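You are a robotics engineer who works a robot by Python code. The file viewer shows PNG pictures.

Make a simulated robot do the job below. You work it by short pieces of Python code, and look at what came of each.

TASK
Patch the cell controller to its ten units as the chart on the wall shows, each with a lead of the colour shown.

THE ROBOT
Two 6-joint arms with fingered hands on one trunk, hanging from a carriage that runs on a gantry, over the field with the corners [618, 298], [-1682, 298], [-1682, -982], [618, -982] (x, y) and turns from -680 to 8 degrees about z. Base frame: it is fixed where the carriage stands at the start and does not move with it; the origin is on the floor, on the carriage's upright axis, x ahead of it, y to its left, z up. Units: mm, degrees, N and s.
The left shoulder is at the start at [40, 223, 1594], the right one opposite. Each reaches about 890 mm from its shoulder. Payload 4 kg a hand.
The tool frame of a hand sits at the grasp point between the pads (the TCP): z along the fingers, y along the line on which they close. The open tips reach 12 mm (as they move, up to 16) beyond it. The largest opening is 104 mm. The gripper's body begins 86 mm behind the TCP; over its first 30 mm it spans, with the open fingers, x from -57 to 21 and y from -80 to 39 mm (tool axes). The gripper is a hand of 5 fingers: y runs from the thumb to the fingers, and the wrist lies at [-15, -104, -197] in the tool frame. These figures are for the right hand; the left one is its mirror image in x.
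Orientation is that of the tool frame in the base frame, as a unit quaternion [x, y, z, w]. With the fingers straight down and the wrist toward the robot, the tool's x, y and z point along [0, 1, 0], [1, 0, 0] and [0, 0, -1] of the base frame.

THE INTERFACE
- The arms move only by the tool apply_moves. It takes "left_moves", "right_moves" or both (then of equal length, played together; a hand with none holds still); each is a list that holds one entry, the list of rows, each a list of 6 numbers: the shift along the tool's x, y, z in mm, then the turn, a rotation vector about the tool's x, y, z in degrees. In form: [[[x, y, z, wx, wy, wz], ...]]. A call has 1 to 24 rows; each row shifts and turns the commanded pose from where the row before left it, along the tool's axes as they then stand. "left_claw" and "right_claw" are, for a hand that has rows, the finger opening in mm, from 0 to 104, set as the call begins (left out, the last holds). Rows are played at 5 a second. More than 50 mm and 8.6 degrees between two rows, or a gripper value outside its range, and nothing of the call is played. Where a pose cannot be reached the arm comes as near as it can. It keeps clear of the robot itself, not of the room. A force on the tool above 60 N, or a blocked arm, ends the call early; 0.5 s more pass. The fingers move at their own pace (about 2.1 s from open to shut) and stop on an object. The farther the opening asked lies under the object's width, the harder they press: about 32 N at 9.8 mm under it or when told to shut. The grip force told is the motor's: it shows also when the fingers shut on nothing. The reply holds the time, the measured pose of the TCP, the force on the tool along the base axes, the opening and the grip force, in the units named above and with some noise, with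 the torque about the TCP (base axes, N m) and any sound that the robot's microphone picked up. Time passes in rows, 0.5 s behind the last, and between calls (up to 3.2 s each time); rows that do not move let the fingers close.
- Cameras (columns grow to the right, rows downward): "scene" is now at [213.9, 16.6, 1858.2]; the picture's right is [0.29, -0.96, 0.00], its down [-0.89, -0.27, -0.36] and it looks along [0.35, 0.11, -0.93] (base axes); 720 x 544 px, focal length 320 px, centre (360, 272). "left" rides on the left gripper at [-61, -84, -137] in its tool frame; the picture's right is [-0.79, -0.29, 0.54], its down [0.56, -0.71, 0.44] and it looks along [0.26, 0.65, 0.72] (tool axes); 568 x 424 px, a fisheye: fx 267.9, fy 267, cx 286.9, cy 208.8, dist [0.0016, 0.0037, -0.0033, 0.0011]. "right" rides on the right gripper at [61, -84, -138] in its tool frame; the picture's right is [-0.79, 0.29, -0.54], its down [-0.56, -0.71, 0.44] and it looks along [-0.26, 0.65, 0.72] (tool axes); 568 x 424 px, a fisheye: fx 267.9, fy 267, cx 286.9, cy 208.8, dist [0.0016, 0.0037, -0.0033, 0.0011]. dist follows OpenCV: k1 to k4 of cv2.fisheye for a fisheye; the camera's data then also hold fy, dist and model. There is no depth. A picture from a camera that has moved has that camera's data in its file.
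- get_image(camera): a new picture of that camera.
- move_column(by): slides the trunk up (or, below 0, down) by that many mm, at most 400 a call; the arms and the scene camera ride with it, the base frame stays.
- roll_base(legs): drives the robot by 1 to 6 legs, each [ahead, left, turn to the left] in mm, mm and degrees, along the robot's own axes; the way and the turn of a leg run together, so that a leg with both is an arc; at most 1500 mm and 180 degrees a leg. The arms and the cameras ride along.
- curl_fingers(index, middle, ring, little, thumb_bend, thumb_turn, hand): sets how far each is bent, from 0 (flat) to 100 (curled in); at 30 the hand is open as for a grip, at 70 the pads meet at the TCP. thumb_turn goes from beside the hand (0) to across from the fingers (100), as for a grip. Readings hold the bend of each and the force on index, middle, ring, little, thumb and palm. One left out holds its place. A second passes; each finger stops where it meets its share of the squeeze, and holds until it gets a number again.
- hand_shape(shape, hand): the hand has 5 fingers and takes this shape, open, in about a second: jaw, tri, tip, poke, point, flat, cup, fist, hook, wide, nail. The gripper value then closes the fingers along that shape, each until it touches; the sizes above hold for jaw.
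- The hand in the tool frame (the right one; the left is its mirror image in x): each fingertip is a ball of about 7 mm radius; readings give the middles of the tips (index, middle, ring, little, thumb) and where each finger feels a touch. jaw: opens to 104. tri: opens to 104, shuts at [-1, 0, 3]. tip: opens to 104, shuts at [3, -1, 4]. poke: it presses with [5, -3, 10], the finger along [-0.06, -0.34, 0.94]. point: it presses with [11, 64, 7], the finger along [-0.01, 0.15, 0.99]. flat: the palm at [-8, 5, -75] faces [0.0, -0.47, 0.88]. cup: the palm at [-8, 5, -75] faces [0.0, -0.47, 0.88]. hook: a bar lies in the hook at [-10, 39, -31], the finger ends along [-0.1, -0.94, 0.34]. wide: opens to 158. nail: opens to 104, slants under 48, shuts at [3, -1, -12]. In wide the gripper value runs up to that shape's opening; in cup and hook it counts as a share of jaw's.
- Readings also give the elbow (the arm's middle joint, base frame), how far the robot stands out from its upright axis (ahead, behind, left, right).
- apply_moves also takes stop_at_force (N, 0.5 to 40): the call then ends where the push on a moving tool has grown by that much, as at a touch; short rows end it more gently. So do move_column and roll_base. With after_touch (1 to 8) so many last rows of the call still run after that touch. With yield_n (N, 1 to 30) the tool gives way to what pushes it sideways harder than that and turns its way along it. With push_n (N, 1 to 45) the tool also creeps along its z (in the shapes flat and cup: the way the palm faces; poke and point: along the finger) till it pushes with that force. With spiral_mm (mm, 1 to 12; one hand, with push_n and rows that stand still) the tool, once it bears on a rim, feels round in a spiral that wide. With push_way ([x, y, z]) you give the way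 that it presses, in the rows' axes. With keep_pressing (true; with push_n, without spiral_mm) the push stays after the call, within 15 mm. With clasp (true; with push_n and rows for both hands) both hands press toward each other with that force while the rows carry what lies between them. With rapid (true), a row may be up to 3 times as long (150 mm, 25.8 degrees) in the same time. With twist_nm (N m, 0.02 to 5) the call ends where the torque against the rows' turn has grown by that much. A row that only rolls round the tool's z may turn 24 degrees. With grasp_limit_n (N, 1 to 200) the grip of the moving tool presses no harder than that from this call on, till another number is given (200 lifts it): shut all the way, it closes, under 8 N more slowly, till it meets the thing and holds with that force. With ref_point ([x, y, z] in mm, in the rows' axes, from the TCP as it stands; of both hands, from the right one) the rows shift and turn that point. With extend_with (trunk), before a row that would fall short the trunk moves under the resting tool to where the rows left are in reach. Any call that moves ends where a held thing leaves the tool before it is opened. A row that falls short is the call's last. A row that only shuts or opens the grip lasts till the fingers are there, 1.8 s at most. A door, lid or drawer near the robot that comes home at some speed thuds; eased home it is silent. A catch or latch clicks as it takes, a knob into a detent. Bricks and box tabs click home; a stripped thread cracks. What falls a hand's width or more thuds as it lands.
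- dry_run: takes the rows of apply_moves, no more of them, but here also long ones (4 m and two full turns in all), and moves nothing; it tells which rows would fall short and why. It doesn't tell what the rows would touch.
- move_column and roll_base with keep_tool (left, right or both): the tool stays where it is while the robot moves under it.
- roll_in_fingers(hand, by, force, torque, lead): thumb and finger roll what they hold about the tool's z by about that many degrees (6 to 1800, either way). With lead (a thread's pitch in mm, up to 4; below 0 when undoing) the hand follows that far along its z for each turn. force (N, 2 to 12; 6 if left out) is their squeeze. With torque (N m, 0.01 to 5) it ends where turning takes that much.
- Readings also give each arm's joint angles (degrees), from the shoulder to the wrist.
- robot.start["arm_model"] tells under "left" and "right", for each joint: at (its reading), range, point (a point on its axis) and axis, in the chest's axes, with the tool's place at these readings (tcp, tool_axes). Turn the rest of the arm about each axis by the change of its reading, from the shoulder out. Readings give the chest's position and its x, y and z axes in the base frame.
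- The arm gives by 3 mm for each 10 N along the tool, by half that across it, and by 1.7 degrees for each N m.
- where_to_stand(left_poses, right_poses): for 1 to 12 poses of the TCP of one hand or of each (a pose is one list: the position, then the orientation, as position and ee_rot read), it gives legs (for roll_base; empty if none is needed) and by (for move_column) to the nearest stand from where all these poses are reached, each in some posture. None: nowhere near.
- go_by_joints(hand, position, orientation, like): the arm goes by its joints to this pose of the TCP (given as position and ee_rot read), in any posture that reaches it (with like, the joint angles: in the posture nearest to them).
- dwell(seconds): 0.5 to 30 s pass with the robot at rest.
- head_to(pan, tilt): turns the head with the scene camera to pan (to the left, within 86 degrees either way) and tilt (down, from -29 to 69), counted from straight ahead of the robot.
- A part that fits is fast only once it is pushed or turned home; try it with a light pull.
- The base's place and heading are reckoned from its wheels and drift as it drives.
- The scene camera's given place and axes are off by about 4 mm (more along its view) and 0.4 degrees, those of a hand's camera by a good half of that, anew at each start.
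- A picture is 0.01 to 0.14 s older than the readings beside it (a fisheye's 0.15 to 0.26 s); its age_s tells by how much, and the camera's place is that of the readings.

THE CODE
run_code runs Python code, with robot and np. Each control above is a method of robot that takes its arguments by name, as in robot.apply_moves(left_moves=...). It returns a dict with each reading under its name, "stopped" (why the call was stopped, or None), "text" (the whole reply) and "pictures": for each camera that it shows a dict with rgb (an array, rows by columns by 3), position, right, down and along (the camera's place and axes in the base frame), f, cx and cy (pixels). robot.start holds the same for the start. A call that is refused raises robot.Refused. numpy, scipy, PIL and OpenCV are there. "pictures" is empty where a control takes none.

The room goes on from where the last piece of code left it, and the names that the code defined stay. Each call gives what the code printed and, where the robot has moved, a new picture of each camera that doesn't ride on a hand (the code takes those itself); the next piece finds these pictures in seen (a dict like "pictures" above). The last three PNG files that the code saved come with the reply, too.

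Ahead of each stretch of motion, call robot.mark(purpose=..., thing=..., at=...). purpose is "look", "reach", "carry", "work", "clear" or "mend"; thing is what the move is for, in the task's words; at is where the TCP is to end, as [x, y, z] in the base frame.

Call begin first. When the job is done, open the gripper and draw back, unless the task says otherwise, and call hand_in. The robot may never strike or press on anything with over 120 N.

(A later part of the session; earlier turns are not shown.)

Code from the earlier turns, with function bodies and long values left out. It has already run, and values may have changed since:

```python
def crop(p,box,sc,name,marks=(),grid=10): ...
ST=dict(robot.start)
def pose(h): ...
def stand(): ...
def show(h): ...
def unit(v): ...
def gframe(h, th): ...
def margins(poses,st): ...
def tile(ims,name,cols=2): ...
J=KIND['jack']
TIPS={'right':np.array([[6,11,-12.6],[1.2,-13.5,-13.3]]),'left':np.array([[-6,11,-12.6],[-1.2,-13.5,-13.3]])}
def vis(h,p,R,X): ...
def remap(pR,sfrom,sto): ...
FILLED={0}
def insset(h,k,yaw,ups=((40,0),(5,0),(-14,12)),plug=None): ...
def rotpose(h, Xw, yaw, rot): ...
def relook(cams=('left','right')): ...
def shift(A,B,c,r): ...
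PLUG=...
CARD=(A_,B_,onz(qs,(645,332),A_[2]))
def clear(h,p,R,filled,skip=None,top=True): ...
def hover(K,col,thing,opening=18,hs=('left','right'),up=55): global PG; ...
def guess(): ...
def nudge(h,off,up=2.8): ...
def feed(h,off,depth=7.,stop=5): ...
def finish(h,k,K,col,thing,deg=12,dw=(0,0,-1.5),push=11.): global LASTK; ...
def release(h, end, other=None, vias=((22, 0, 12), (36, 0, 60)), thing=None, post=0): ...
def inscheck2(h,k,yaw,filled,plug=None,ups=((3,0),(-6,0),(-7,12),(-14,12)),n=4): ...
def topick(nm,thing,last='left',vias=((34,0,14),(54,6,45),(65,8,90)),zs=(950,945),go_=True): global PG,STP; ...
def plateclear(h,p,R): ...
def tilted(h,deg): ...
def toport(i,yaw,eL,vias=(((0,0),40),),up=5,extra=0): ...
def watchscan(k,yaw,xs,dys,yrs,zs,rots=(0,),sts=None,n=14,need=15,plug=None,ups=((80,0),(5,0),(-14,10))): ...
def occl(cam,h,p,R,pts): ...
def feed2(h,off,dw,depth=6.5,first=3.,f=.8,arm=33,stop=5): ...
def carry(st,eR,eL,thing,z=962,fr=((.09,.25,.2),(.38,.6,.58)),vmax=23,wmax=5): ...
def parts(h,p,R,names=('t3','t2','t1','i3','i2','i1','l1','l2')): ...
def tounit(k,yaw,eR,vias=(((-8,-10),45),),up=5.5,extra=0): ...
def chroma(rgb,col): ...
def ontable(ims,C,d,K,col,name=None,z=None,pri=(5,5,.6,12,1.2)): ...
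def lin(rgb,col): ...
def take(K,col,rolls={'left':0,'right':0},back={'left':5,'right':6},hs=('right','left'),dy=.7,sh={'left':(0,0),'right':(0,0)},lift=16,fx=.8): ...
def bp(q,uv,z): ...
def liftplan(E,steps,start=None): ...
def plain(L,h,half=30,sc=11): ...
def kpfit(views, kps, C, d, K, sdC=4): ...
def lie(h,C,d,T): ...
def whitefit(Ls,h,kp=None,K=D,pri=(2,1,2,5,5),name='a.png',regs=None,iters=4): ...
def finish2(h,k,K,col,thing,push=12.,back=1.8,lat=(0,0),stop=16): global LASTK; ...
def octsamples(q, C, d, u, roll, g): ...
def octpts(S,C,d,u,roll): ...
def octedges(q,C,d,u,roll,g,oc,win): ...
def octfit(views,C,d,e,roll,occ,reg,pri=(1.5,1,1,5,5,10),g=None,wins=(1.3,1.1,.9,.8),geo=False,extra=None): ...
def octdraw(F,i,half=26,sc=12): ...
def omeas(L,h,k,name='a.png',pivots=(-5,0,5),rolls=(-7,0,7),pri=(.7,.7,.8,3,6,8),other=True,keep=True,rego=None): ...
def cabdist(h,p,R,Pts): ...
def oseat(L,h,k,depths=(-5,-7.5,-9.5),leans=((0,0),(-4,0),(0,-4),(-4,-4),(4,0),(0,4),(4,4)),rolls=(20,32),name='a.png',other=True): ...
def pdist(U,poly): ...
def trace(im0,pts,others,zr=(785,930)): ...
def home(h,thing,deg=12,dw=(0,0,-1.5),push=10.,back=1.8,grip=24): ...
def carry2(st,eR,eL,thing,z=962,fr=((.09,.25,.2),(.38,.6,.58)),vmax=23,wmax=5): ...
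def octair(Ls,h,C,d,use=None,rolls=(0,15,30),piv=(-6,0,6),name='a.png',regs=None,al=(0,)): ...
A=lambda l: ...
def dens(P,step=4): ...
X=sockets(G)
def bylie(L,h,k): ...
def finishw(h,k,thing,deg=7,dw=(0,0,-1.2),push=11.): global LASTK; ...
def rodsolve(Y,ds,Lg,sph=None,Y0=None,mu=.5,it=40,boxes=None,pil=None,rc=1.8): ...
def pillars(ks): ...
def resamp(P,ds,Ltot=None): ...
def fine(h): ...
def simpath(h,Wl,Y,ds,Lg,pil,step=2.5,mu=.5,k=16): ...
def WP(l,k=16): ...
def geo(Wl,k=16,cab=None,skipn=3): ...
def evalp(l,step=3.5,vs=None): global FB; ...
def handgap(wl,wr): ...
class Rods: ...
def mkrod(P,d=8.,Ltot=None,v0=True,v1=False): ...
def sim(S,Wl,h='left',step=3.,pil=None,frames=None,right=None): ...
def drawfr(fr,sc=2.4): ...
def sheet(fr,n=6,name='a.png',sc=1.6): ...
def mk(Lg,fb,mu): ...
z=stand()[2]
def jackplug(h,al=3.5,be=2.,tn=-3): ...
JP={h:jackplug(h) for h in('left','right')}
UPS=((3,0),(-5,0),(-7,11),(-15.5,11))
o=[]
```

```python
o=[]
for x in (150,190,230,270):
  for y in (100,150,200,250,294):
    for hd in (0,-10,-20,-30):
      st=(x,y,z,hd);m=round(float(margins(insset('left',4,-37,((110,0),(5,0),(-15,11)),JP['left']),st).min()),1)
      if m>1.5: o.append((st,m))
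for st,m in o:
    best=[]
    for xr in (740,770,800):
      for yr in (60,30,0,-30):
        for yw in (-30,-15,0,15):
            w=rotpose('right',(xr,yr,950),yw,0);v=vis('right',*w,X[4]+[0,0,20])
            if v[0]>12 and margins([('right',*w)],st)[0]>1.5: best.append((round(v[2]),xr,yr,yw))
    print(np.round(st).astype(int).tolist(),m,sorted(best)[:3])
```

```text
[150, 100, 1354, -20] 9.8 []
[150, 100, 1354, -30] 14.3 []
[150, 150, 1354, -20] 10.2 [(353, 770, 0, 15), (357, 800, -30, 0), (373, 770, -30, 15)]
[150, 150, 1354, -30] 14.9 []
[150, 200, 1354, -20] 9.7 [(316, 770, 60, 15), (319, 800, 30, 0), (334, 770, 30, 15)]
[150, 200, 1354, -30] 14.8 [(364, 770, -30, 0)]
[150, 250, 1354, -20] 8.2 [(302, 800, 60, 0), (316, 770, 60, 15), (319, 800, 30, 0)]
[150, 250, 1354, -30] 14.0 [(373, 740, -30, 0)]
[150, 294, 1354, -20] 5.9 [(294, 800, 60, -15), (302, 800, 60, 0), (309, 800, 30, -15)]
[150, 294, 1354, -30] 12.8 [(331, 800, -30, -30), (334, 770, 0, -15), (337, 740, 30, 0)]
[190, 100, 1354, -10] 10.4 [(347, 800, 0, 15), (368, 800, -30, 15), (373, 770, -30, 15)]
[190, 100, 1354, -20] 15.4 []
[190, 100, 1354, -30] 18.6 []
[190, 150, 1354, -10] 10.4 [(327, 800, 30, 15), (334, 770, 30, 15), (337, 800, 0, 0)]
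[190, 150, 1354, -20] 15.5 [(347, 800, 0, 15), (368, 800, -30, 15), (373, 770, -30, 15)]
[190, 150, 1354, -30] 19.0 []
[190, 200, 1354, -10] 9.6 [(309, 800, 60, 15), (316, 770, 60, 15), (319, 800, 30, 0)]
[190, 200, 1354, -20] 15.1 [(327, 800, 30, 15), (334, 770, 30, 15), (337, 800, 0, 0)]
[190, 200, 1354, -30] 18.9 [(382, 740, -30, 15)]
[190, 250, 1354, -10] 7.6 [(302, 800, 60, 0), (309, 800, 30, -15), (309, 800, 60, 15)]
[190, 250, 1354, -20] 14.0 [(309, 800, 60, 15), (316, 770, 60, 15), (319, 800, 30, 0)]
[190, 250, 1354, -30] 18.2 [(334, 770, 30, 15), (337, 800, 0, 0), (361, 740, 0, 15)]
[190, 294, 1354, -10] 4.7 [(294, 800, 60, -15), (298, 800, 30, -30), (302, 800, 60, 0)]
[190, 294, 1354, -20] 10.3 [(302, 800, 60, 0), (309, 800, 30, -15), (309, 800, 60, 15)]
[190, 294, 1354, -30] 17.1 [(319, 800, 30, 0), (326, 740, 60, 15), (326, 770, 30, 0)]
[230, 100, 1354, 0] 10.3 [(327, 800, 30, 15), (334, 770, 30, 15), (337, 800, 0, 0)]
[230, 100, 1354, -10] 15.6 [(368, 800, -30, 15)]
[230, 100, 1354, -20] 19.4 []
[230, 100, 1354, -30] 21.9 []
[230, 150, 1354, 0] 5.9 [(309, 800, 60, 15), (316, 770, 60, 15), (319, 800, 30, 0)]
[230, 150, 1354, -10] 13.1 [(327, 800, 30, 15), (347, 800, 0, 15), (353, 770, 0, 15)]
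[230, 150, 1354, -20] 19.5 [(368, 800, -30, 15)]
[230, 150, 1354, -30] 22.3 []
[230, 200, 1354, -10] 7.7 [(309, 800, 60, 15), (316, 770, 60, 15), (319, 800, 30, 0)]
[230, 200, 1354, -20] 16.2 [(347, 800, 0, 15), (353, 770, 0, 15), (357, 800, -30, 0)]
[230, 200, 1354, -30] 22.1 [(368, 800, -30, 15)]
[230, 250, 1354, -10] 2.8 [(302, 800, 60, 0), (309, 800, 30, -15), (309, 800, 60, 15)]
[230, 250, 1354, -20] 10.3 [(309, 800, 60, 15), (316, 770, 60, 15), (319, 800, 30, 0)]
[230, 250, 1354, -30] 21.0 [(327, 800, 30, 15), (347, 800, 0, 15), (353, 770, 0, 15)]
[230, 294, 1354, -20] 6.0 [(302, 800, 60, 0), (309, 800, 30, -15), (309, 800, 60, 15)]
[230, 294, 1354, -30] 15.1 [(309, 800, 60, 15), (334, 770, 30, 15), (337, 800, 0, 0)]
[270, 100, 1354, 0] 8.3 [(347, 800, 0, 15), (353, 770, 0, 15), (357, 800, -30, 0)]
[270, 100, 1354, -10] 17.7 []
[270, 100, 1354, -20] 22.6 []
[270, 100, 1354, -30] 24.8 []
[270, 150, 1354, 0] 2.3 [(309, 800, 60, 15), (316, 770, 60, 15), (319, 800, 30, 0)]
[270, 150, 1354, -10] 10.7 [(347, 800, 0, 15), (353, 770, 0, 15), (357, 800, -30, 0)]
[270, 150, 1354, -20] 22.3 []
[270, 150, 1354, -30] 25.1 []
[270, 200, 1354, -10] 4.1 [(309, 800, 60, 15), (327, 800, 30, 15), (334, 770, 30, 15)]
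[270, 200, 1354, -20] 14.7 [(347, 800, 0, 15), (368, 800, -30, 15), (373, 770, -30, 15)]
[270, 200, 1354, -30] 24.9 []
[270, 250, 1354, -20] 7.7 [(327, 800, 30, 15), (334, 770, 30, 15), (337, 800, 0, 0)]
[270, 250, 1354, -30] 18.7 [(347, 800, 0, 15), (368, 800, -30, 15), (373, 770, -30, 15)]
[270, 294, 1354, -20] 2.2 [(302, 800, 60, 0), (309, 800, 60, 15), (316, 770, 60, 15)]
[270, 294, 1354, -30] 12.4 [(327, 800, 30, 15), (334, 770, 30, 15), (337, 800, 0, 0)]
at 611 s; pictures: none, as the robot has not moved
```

```python
L8=relook(('left','right','scene'))
r=topick('G1','white lead at the signal lamp',vias=((19,-1,8),(28,-5,40),(36,-4,95)))
show('left');print(r['stopped'])
L9=relook(('left','right','scene'))
tile([crop(L8[c]['p'],(0,0,568,424),1.7,None,grid=50) for c in('left','right')],'a.png')
tile([crop(L9[c]['p'],(0,0,568,424),1.7,None,grid=50) for c in('left','right')],'b.png')
crop(L9['scene']['p'],(160,130,470,300),6,'c.png',grid=10)
```

```text
[(0, 7, 0.38, [-0.24, 0.63, -0.16]), (0, 7, 0.43, [0.48, -0.36, -0.44]), (2, 0, 1.43, [0.04, -0.06, 0.26])]
pick stand [  62.   72. 1354.    0.] [4.41 2.27 4.55 2.47]
left 0.8 0.4 [749.11 101.13 950.  ] 5.153190395840286 ('plug6', (103.2, 'i3'))
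right 0.8 0.55 [ 749.08 -440.9   945.  ] 3.349624765456875 ('card', (60.1, 'i1'))
 clear left ('plug6', (10.5, 'l3'), 2)
 clear right ('card', (-8.8, 'p3'), 4)
 chk left rows 15 err 0.0 margin 5.2 dq 6 minq6 37 [ 13.67  -5.85  96.55 -29.63 -72.23  41.54]
 chk right rows 15 err 0.0 margin 2.5 dq 6 minq6 63 [ 18.47  -8.58  96.23 -13.36 -79.63  -3.49]
t 615.2 stopped None left joints allow a turn about the tool's z of: [150.0, -90.0] | right joints allow a turn about the tool's z of: [10.0, -100.0]
left p [748.7, 99.3, 952.0] F [0.0, -0.5, -0.2] w 22.1 gf 0.1 ff [0.0, 0.0, 0.1, 0.1, 0.0, 0.0] q [ 13.9  -6.1  96.7 -29.8 -72.6  41. ]
None
[(0, 9, 0.7, [0.01, -0.78, -0.07]), (1, 3, 0.44, [-0.2, -0.45, -0.66]), (1, 0, 0.02, [-0.01, -0.01, 0.0])]
at 615 s; pictures: scene, a.png, b.png, c.png
```

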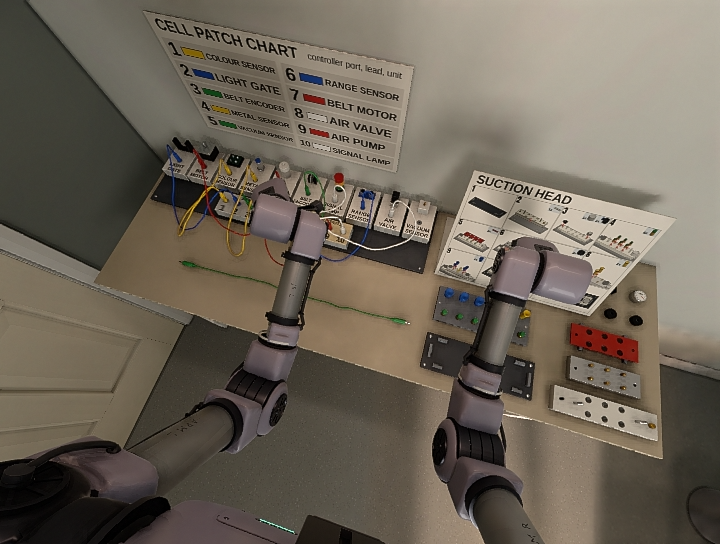

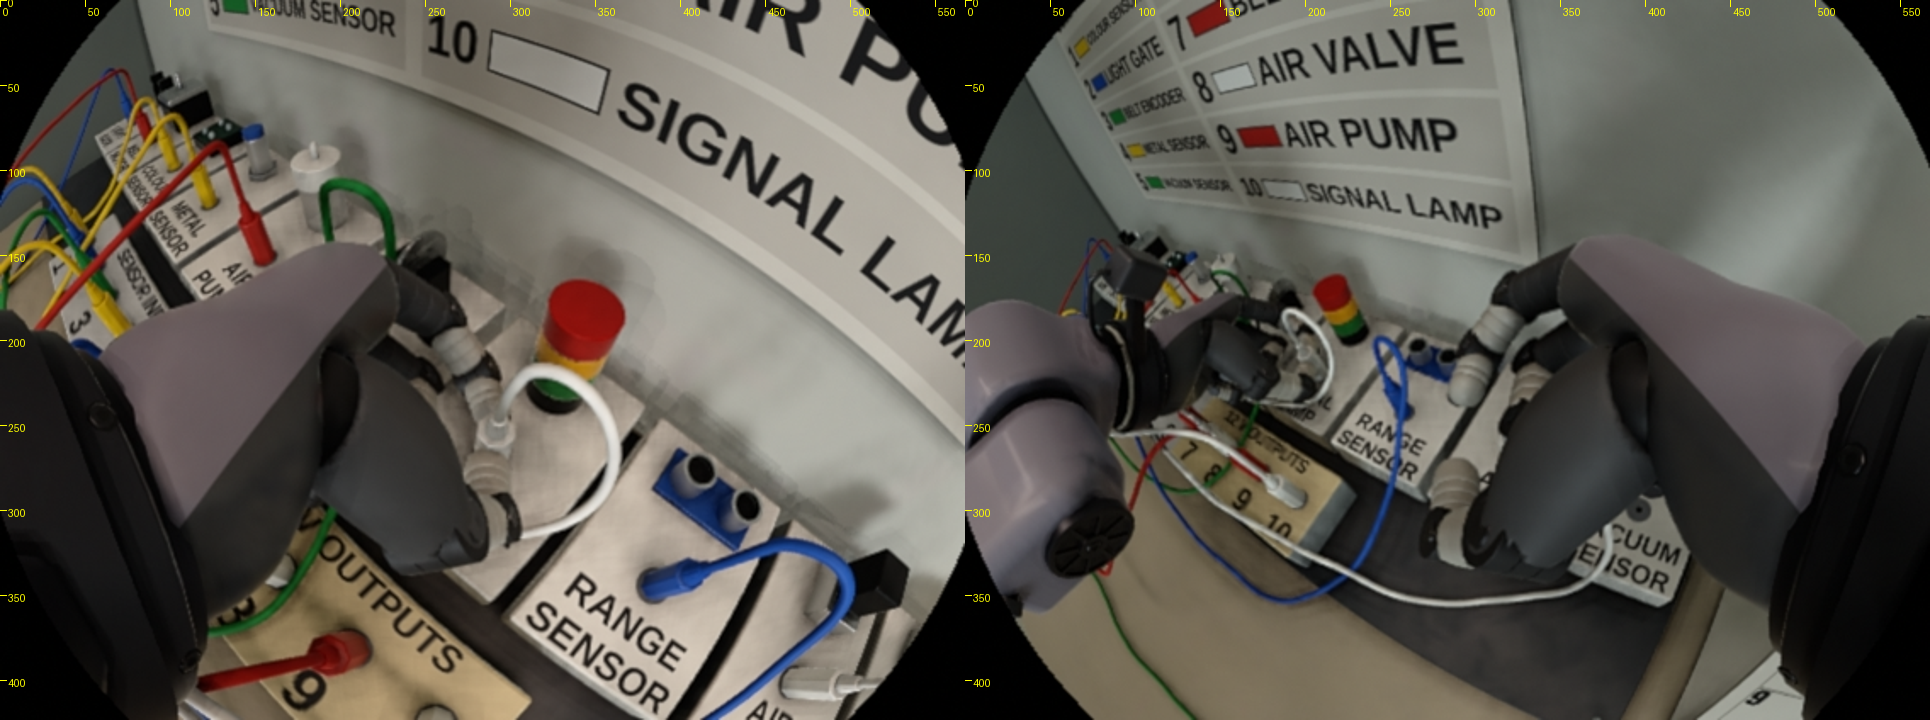

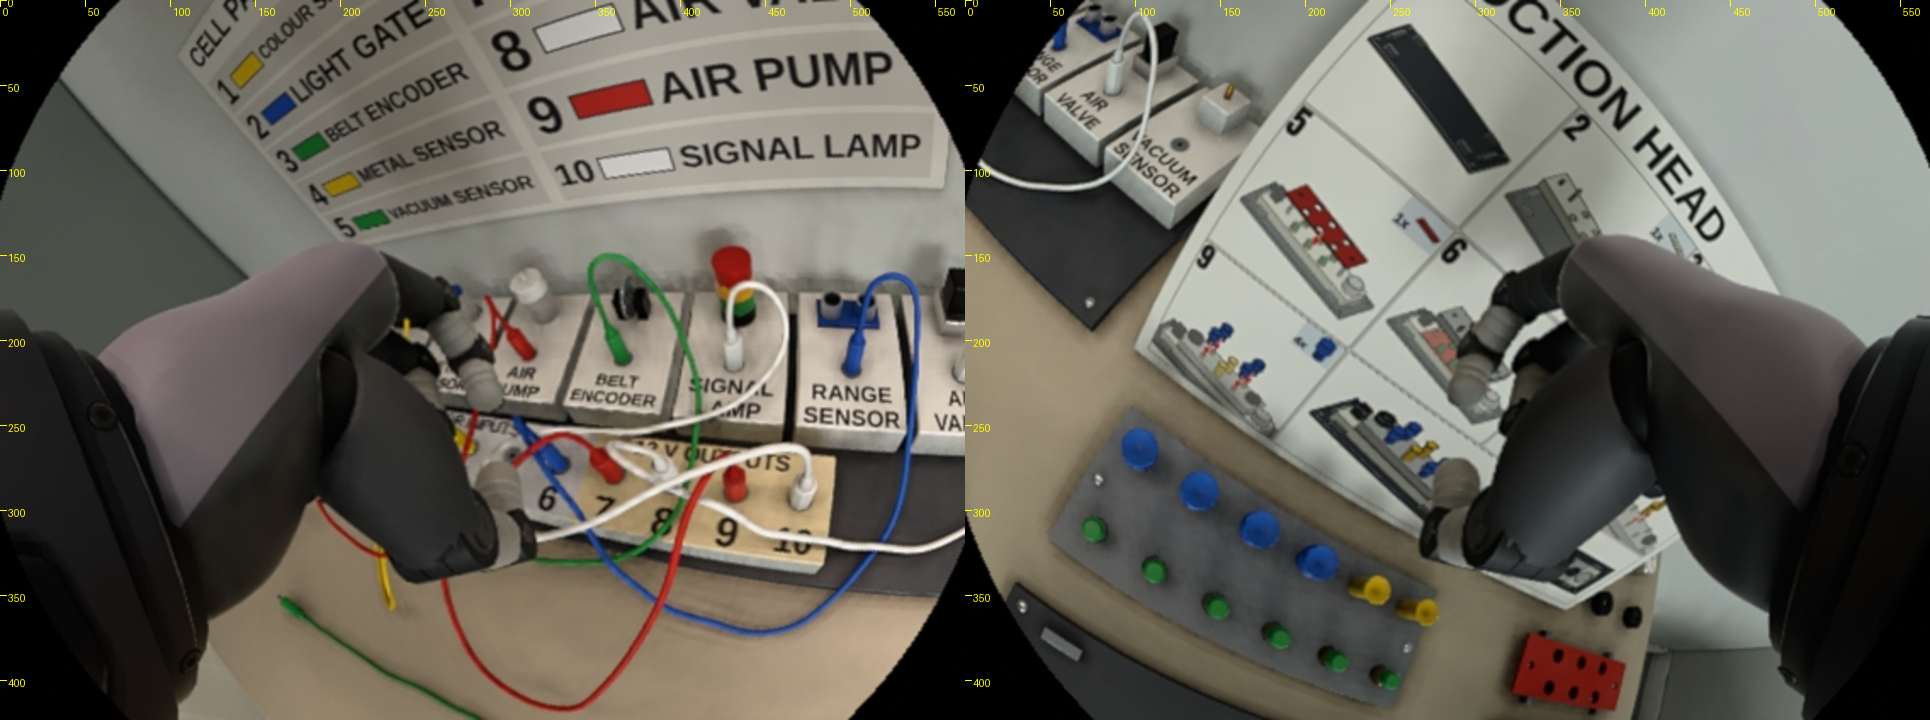

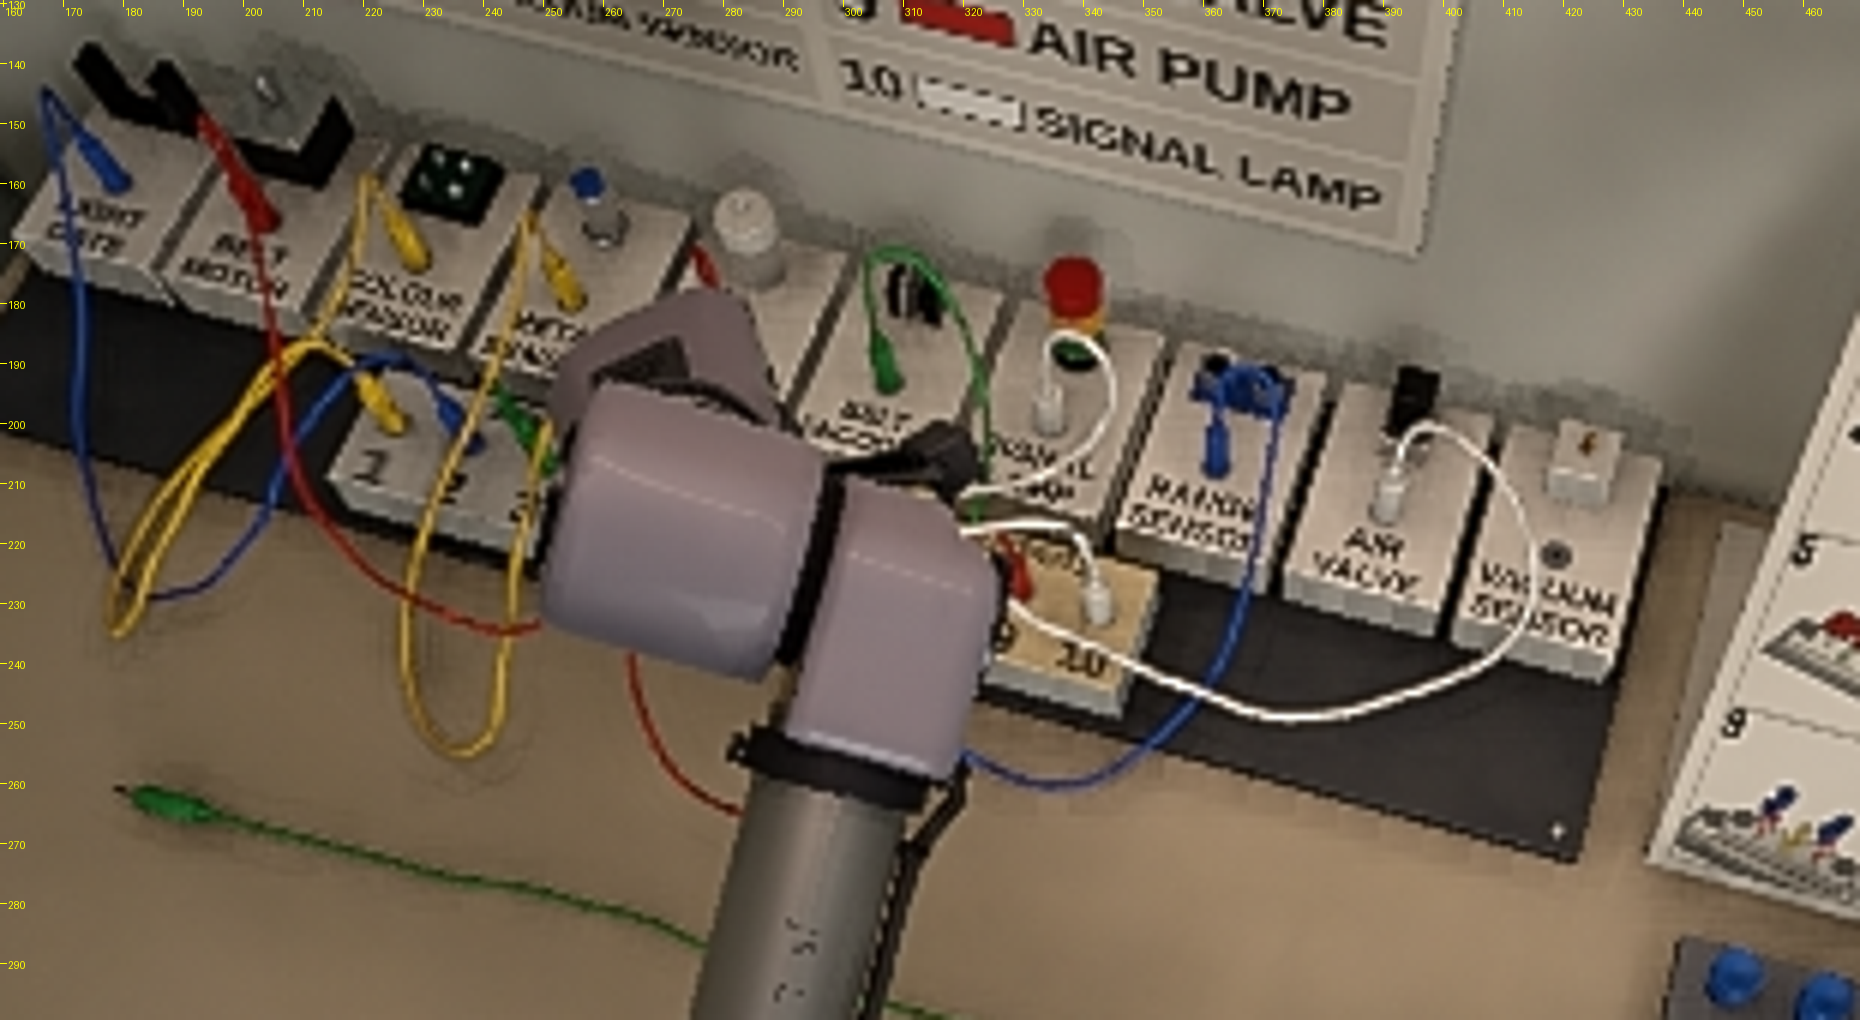

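```python
print(r['text'][:900])
a,b=[x['scene']['p']['rgb'] for x in(L8,L9)]
for nm,uv in (('top left',(478,176)),('bottom left',(441,268)),('top right',(668,222)),('bottom right',(606,318)),('title',(560,196)),('unit 19',(420,228)),('chart',(330,100))):
    print(nm,shift(a.mean(2).astype(np.float32),b.mean(2).astype(np.float32),np.array(uv,float),10))
print(CARD)
I=[crop(x['scene']['p'],(420,150,700,350),3,None) for x in(L8,L9)];tile(I,'a.png')
```

```text
time_s: 615.2
left_position: [748.7, 99.3, 952.0]
left_ee_rot: [0.42, 0.904, 0.034, 0.075]
left_force: [0.0, -0.5, -0.2]
left_ft_torque: [0.0, -0.01, -0.05]
left_gripper_width: 22.1
left_grip_force: 0.1
left_shape: nail
left_bend: [72.0, 93.0, 95.0, 96.0, 50.0, 100.0]
left_finger forces: [0.0, 0.0, 0.1, 0.1, 0.0, 0.0]
left_fingertips: [[-6.4, 17.0, -12.1], [9.7, -3.3, -47.1], [26.1, -7.0, -55.3], [42.3, -10.2, -62.0], [-0.4, -18.6, -13.1]]
left_joint angles: [13.9, -6.1, 0.0, 96.7, -29.8, -72.6, 41.0]
left_elbow: [337.3, -11.5, 1030.1]
right_position: [750.5, -440.7, 943.5]
right_ee_rot: [0.708, 0.704, -0.052, 0.021]
right_force: [1.1, -0.4, 1.0]
right_ft_torque: [0.03, 0.03, -0.01]
right_gripper_width: 21.9
right_grip_force: 0.0
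right_shape: nail
right_bend: [72.0, 93.0, 95.0, 96.0, 50.0, 100.0]
right_finger forces: [0.0, 0.0, 0.0, 0.0, 0.0, 0.1]
right_fingertips: [[7.0, 17.7, -11.7], [
top left [ 0.07 -0.32]
bottom left [-0.37  0.45]
top right [ 0.46 -0.3 ]
bottom right [ 0.03 -0.17]
title [ 0.09 -0.31]
unit 19 [ 0.23 -0.23]
chart [ 0.07 -0.36]
(array([ 764.91, -295.06,  775.64]), array([ 911.69, -291.69, 1044.12]), array([ 772.79, -732.03,  775.64]))
at 615 s; pictures: a.png
```

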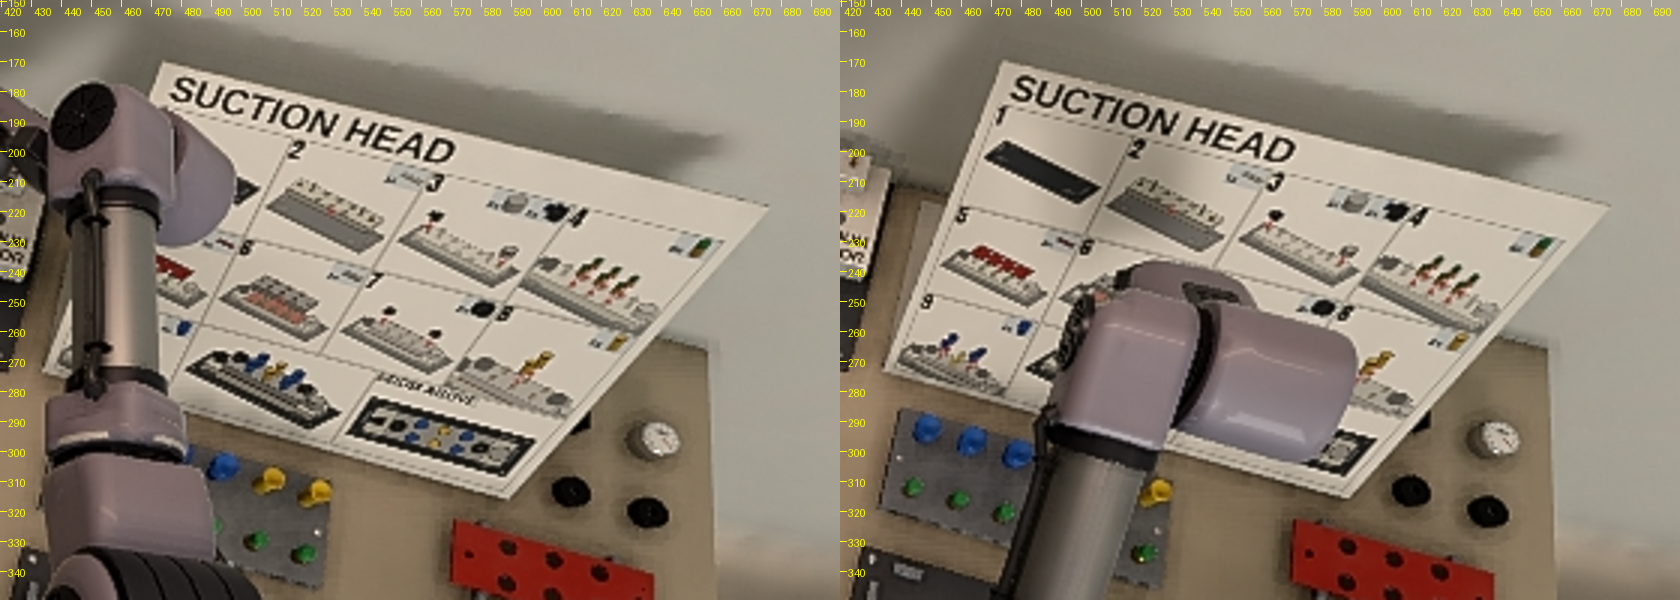

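```python
def pathclear(P,filled,skip=None,need=3.):
    for h,(ps,Rs) in P.items():
        w=min([clear(h,p,R,filled,skip)[0]+(i,) for i,(p,R) in enumerate(zip(ps,Rs)) if i>0],key=lambda t:t[1][0]);print(' clear',h,w)
        if w[1][0]<need: raise RuntimeError('too close: %s %s'%(h,w))
W8=trace(L9['right'],[(91,22),(97,10),(104,8),(110,18),(111,45),(106,75),(96,97),(80,107),(55,110),(25,104)],[(L9['scene'],A([(391,207),(393,203),(397,200.5),(402,202),(409,209),(414,219),(415,229),(410,238),(400,243),(388,247),(374,249),(362,246),(345,240)]))],zr=(790,930))
print([min(clear(h,*remap(pose(h),stand(),tuple(np.array(stand())+s*(np.array(STP)-stand()))),FILLED)[0][1][0] for s in np.linspace(0,1,9)) for h in('left','right')])
L=hover(J,'g','green lead for port 5',opening=18)
```

```text
[ 887. -130.  870.] [0.1] z range 868.0 929.0
[ 885. -138.  892.] [0.2] z range 889.0 929.0
[ 869. -166.  914.] [0.] z range 895.0 926.0
[ 892. -157.  888.] [0.] z range 878.0 902.0
[ 871. -189.  876.] [0.1] z range 803.0 882.0
[ 855. -205.  850.] [0.1] z range 846.0 855.0
[ 843. -205.  822.] [0.1] z range 818.0 826.0
[ 829. -193.  806.] [0.] z range 800.0 812.0
[ 810. -163.  792.] [0.] z range 790.0 799.0
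[ 787. -124.  793.] [0.] z range 790.0 804.0
[105.2, 57.8]
t 617.6 stopped None 
stand [  66.5    76.5  1355.6    -0.33]
[(2, 0, 0.3, [0.0, -0.03, -0.08])]
 chk left rows 11 err 0.0 margin 0.9 dq 6 minq6 48 [  6.03  -9.06  69.05 -75.5  -48.09  33.06]
 chk right rows 11 err 0.0 margin 1.3 dq 9 minq6 47 [  9.04  -8.19  65.41 -75.05 -47.38  33.57]
t 620.9 stopped None left joints allow a turn about the tool's z of: [140.0, -70.0] | right joints allow a turn about the tool's z of: [60.0, -130.0]
[(0, 0, 0.0, [0.0, 0.0, 0.0]), (0, 0, 0.0, [0.0, 0.0, 0.0]), (2, 0, 0.29, [0.0, -0.03, -0.08])]
plug [591.74 379.84 785.47] [ 0.    1.   -0.03] rms 0.55 [42]
plug [ 604.46 -233.52  785.62] [ 0.06 -1.   -0.03] rms 0.61 [42]
at 621 s; pictures: scene, a.png, b.png
```

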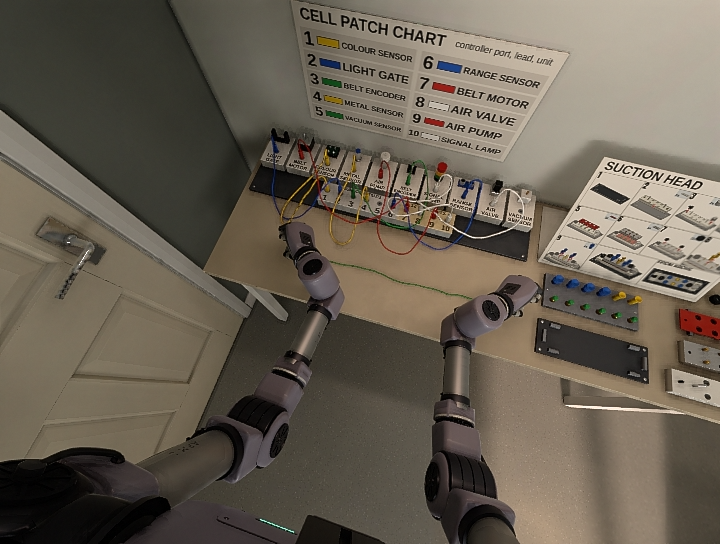

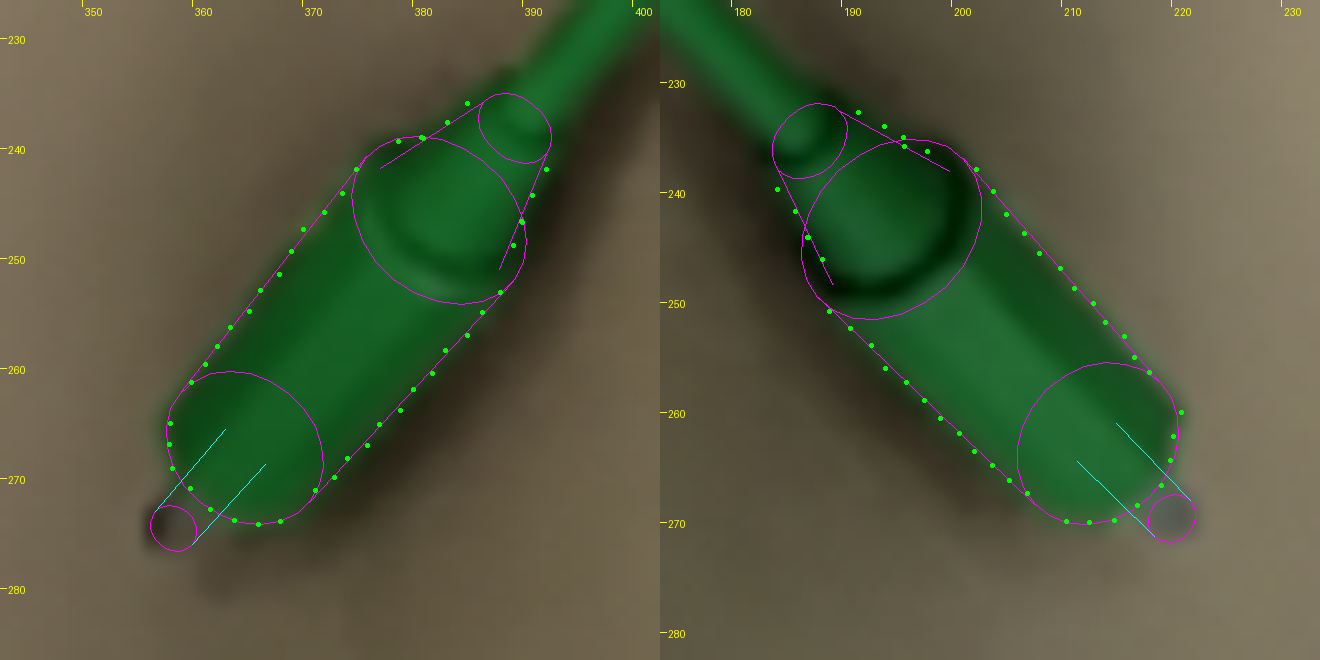

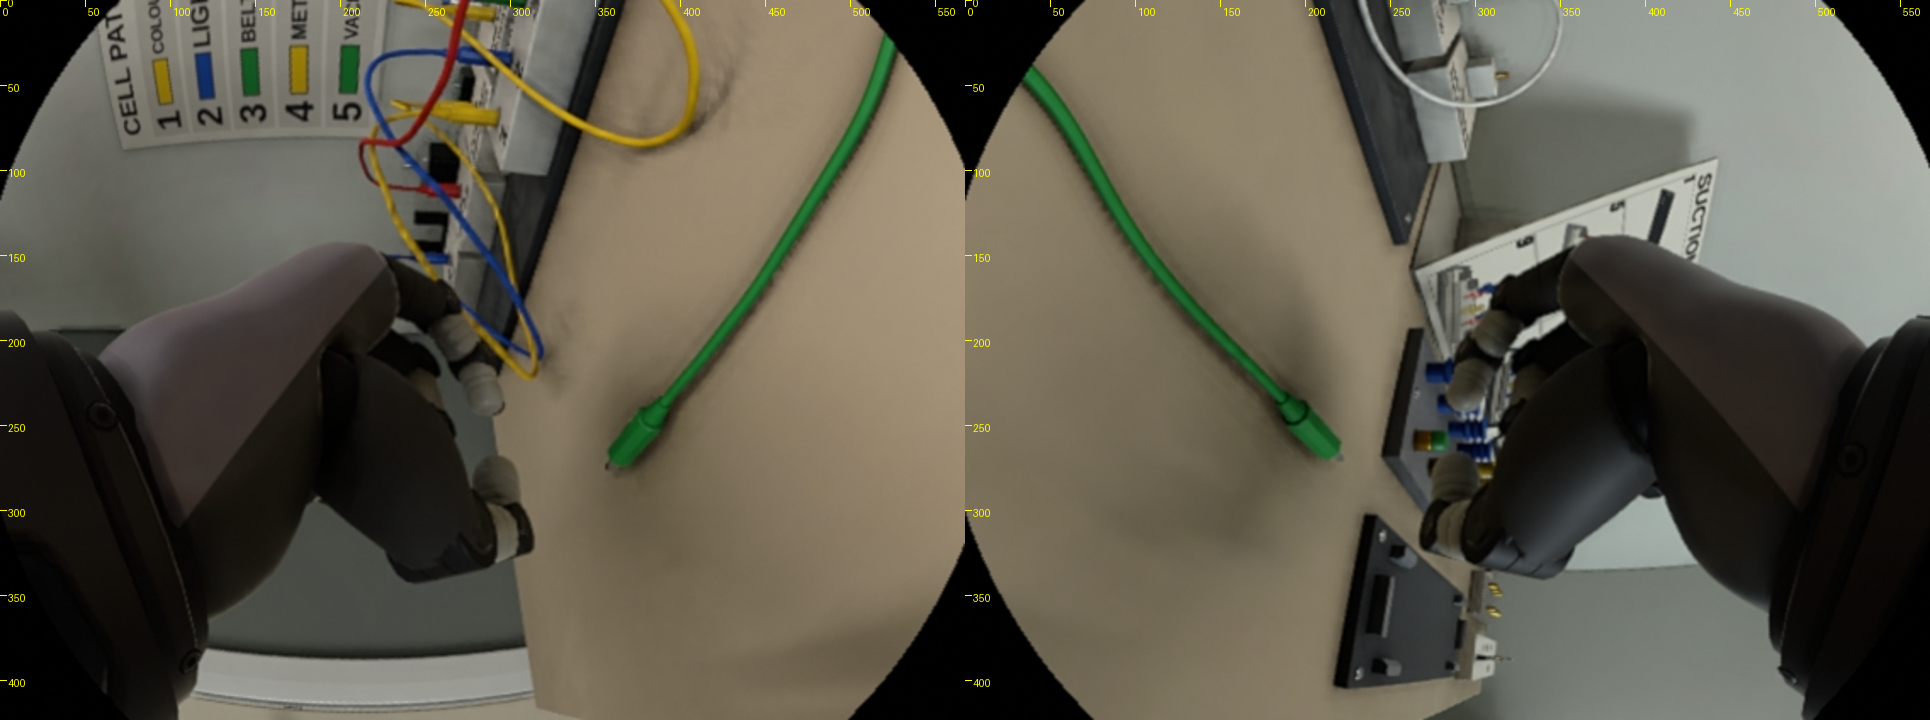

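```python
LH=L
crop(LH['scene']['p'],(300,140,470,270),10,'c.png',grid=10)
ok=take(J,'g',rolls={'left':0,'right':0},back={'left':4,'right':4});print(ok)
```

```text
chk right rows 5 err 0.0 margin 3.3 dq 4 minq6 42 [ 10.24  -6.03  53.64 -83.68 -41.82  46.92]
 chk left rows 5 err 0.0 margin 2.1 dq 4 minq6 45 [  8.7   -7.01  55.51 -83.54 -45.36  47.58]
t 623.4 stopped None left joints allow a turn about the tool's z of: [130.0, -50.0] | right joints allow a turn about the tool's z of: [50.0, -120.0]
right p [604.9, -240.7, 787.4] F [-0.5, 0.0, 0.4] w 17.6 gf 0.0 ff [0.0, 0.0, 0.1, 0.0, 0.0, 0.1] q [ 10.3  -6.2  53.8 -83.4 -42.4  46.5]
[[ 620.77 -227.19  793.6 ]
 [ 587.14 -230.02  792.57]]
left p [591.3, 388.0, 785.6] F [0.3, 0.0, -0.5] w 18.0 gf 0.0 ff [0.1, 0.0, 0.1, 0.1, 0.1, 0.0] q [  8.4  -7.   56.2 -83.1 -45.   47.2]
[[606.59 376.2  792.15]
 [574.34 375.09 791.29]]
right pressed tips z [788.63 788.24] F [-0.8, -0.1, 5.3] ff [4.3, 0.0, 0.0, 0.1, 1.1, 0.0] contact at [ 611.56 -233.55] None
right shut tips z [787.1  787.88] w 8.7 ff [7.2, 0.1, 0.1, 0.1, 3.4, 0.0] None
left pressed tips z [787.46 787.9 ] F [-0.8, -1.4, 5.2] ff [3.7, 0.0, 0.1, 0.0, 1.7, 0.0] contact at [593.6  382.75] None
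left shut tips z [788.61 789.77] w 8.4 ff [8.7, 0.1, 0.1, 0.1, 4.3, 0.0] None
t 631.5 stopped None left joints allow a turn about the tool's z of: [130.0, -50.0] | right joints allow a turn about the tool's z of: [50.0, -120.0]
left p [592.0, 384.4, 796.1] F [-0.5, 0.2, -0.2] w 6.3 gf 5.8 ff [4.9, 0.1, 0.0, 0.0, 4.9, 0.1] q [  7.8  -7.7  58.8 -81.7 -45.5  44.4]
 inhand C [-2.9  -1.75 -7.95] d [0.7  0.16 0.7 ] along 3.6 below tips 2.4 e off -0.5 tilt n -2.0 e 2.1
right p [605.5, -238.4, 794.7] F [-0.3, -0.4, -0.1] w 6.2 gf 5.2 ff [4.7, 0.0, 0.1, 0.0, 4.7, 0.1] q [  9.5  -6.8  56.8 -81.2 -42.4  43. ]
 inhand C [ 1.5  -0.92 -7.57] d [-0.7   0.12  0.7 ] along 5.1 below tips 2.2 e off 0.2 tilt n -1.5 e -0.2
right [[4.6, 4.1, -9.8], None, None, None, [0.9, -5.4, -10.5]] [[7.3, 9.1, -12.4], [-0.3, -11.8, -13.0]]
left [[-4.7, 3.8, -9.8], None, None, None, [-0.5, -6.7, -10.4]] [[-7.2, 9.5, -11.2], [-0.6, -12.4, -13.2]]
True
at 631 s; pictures: scene, c.png, a.png
```

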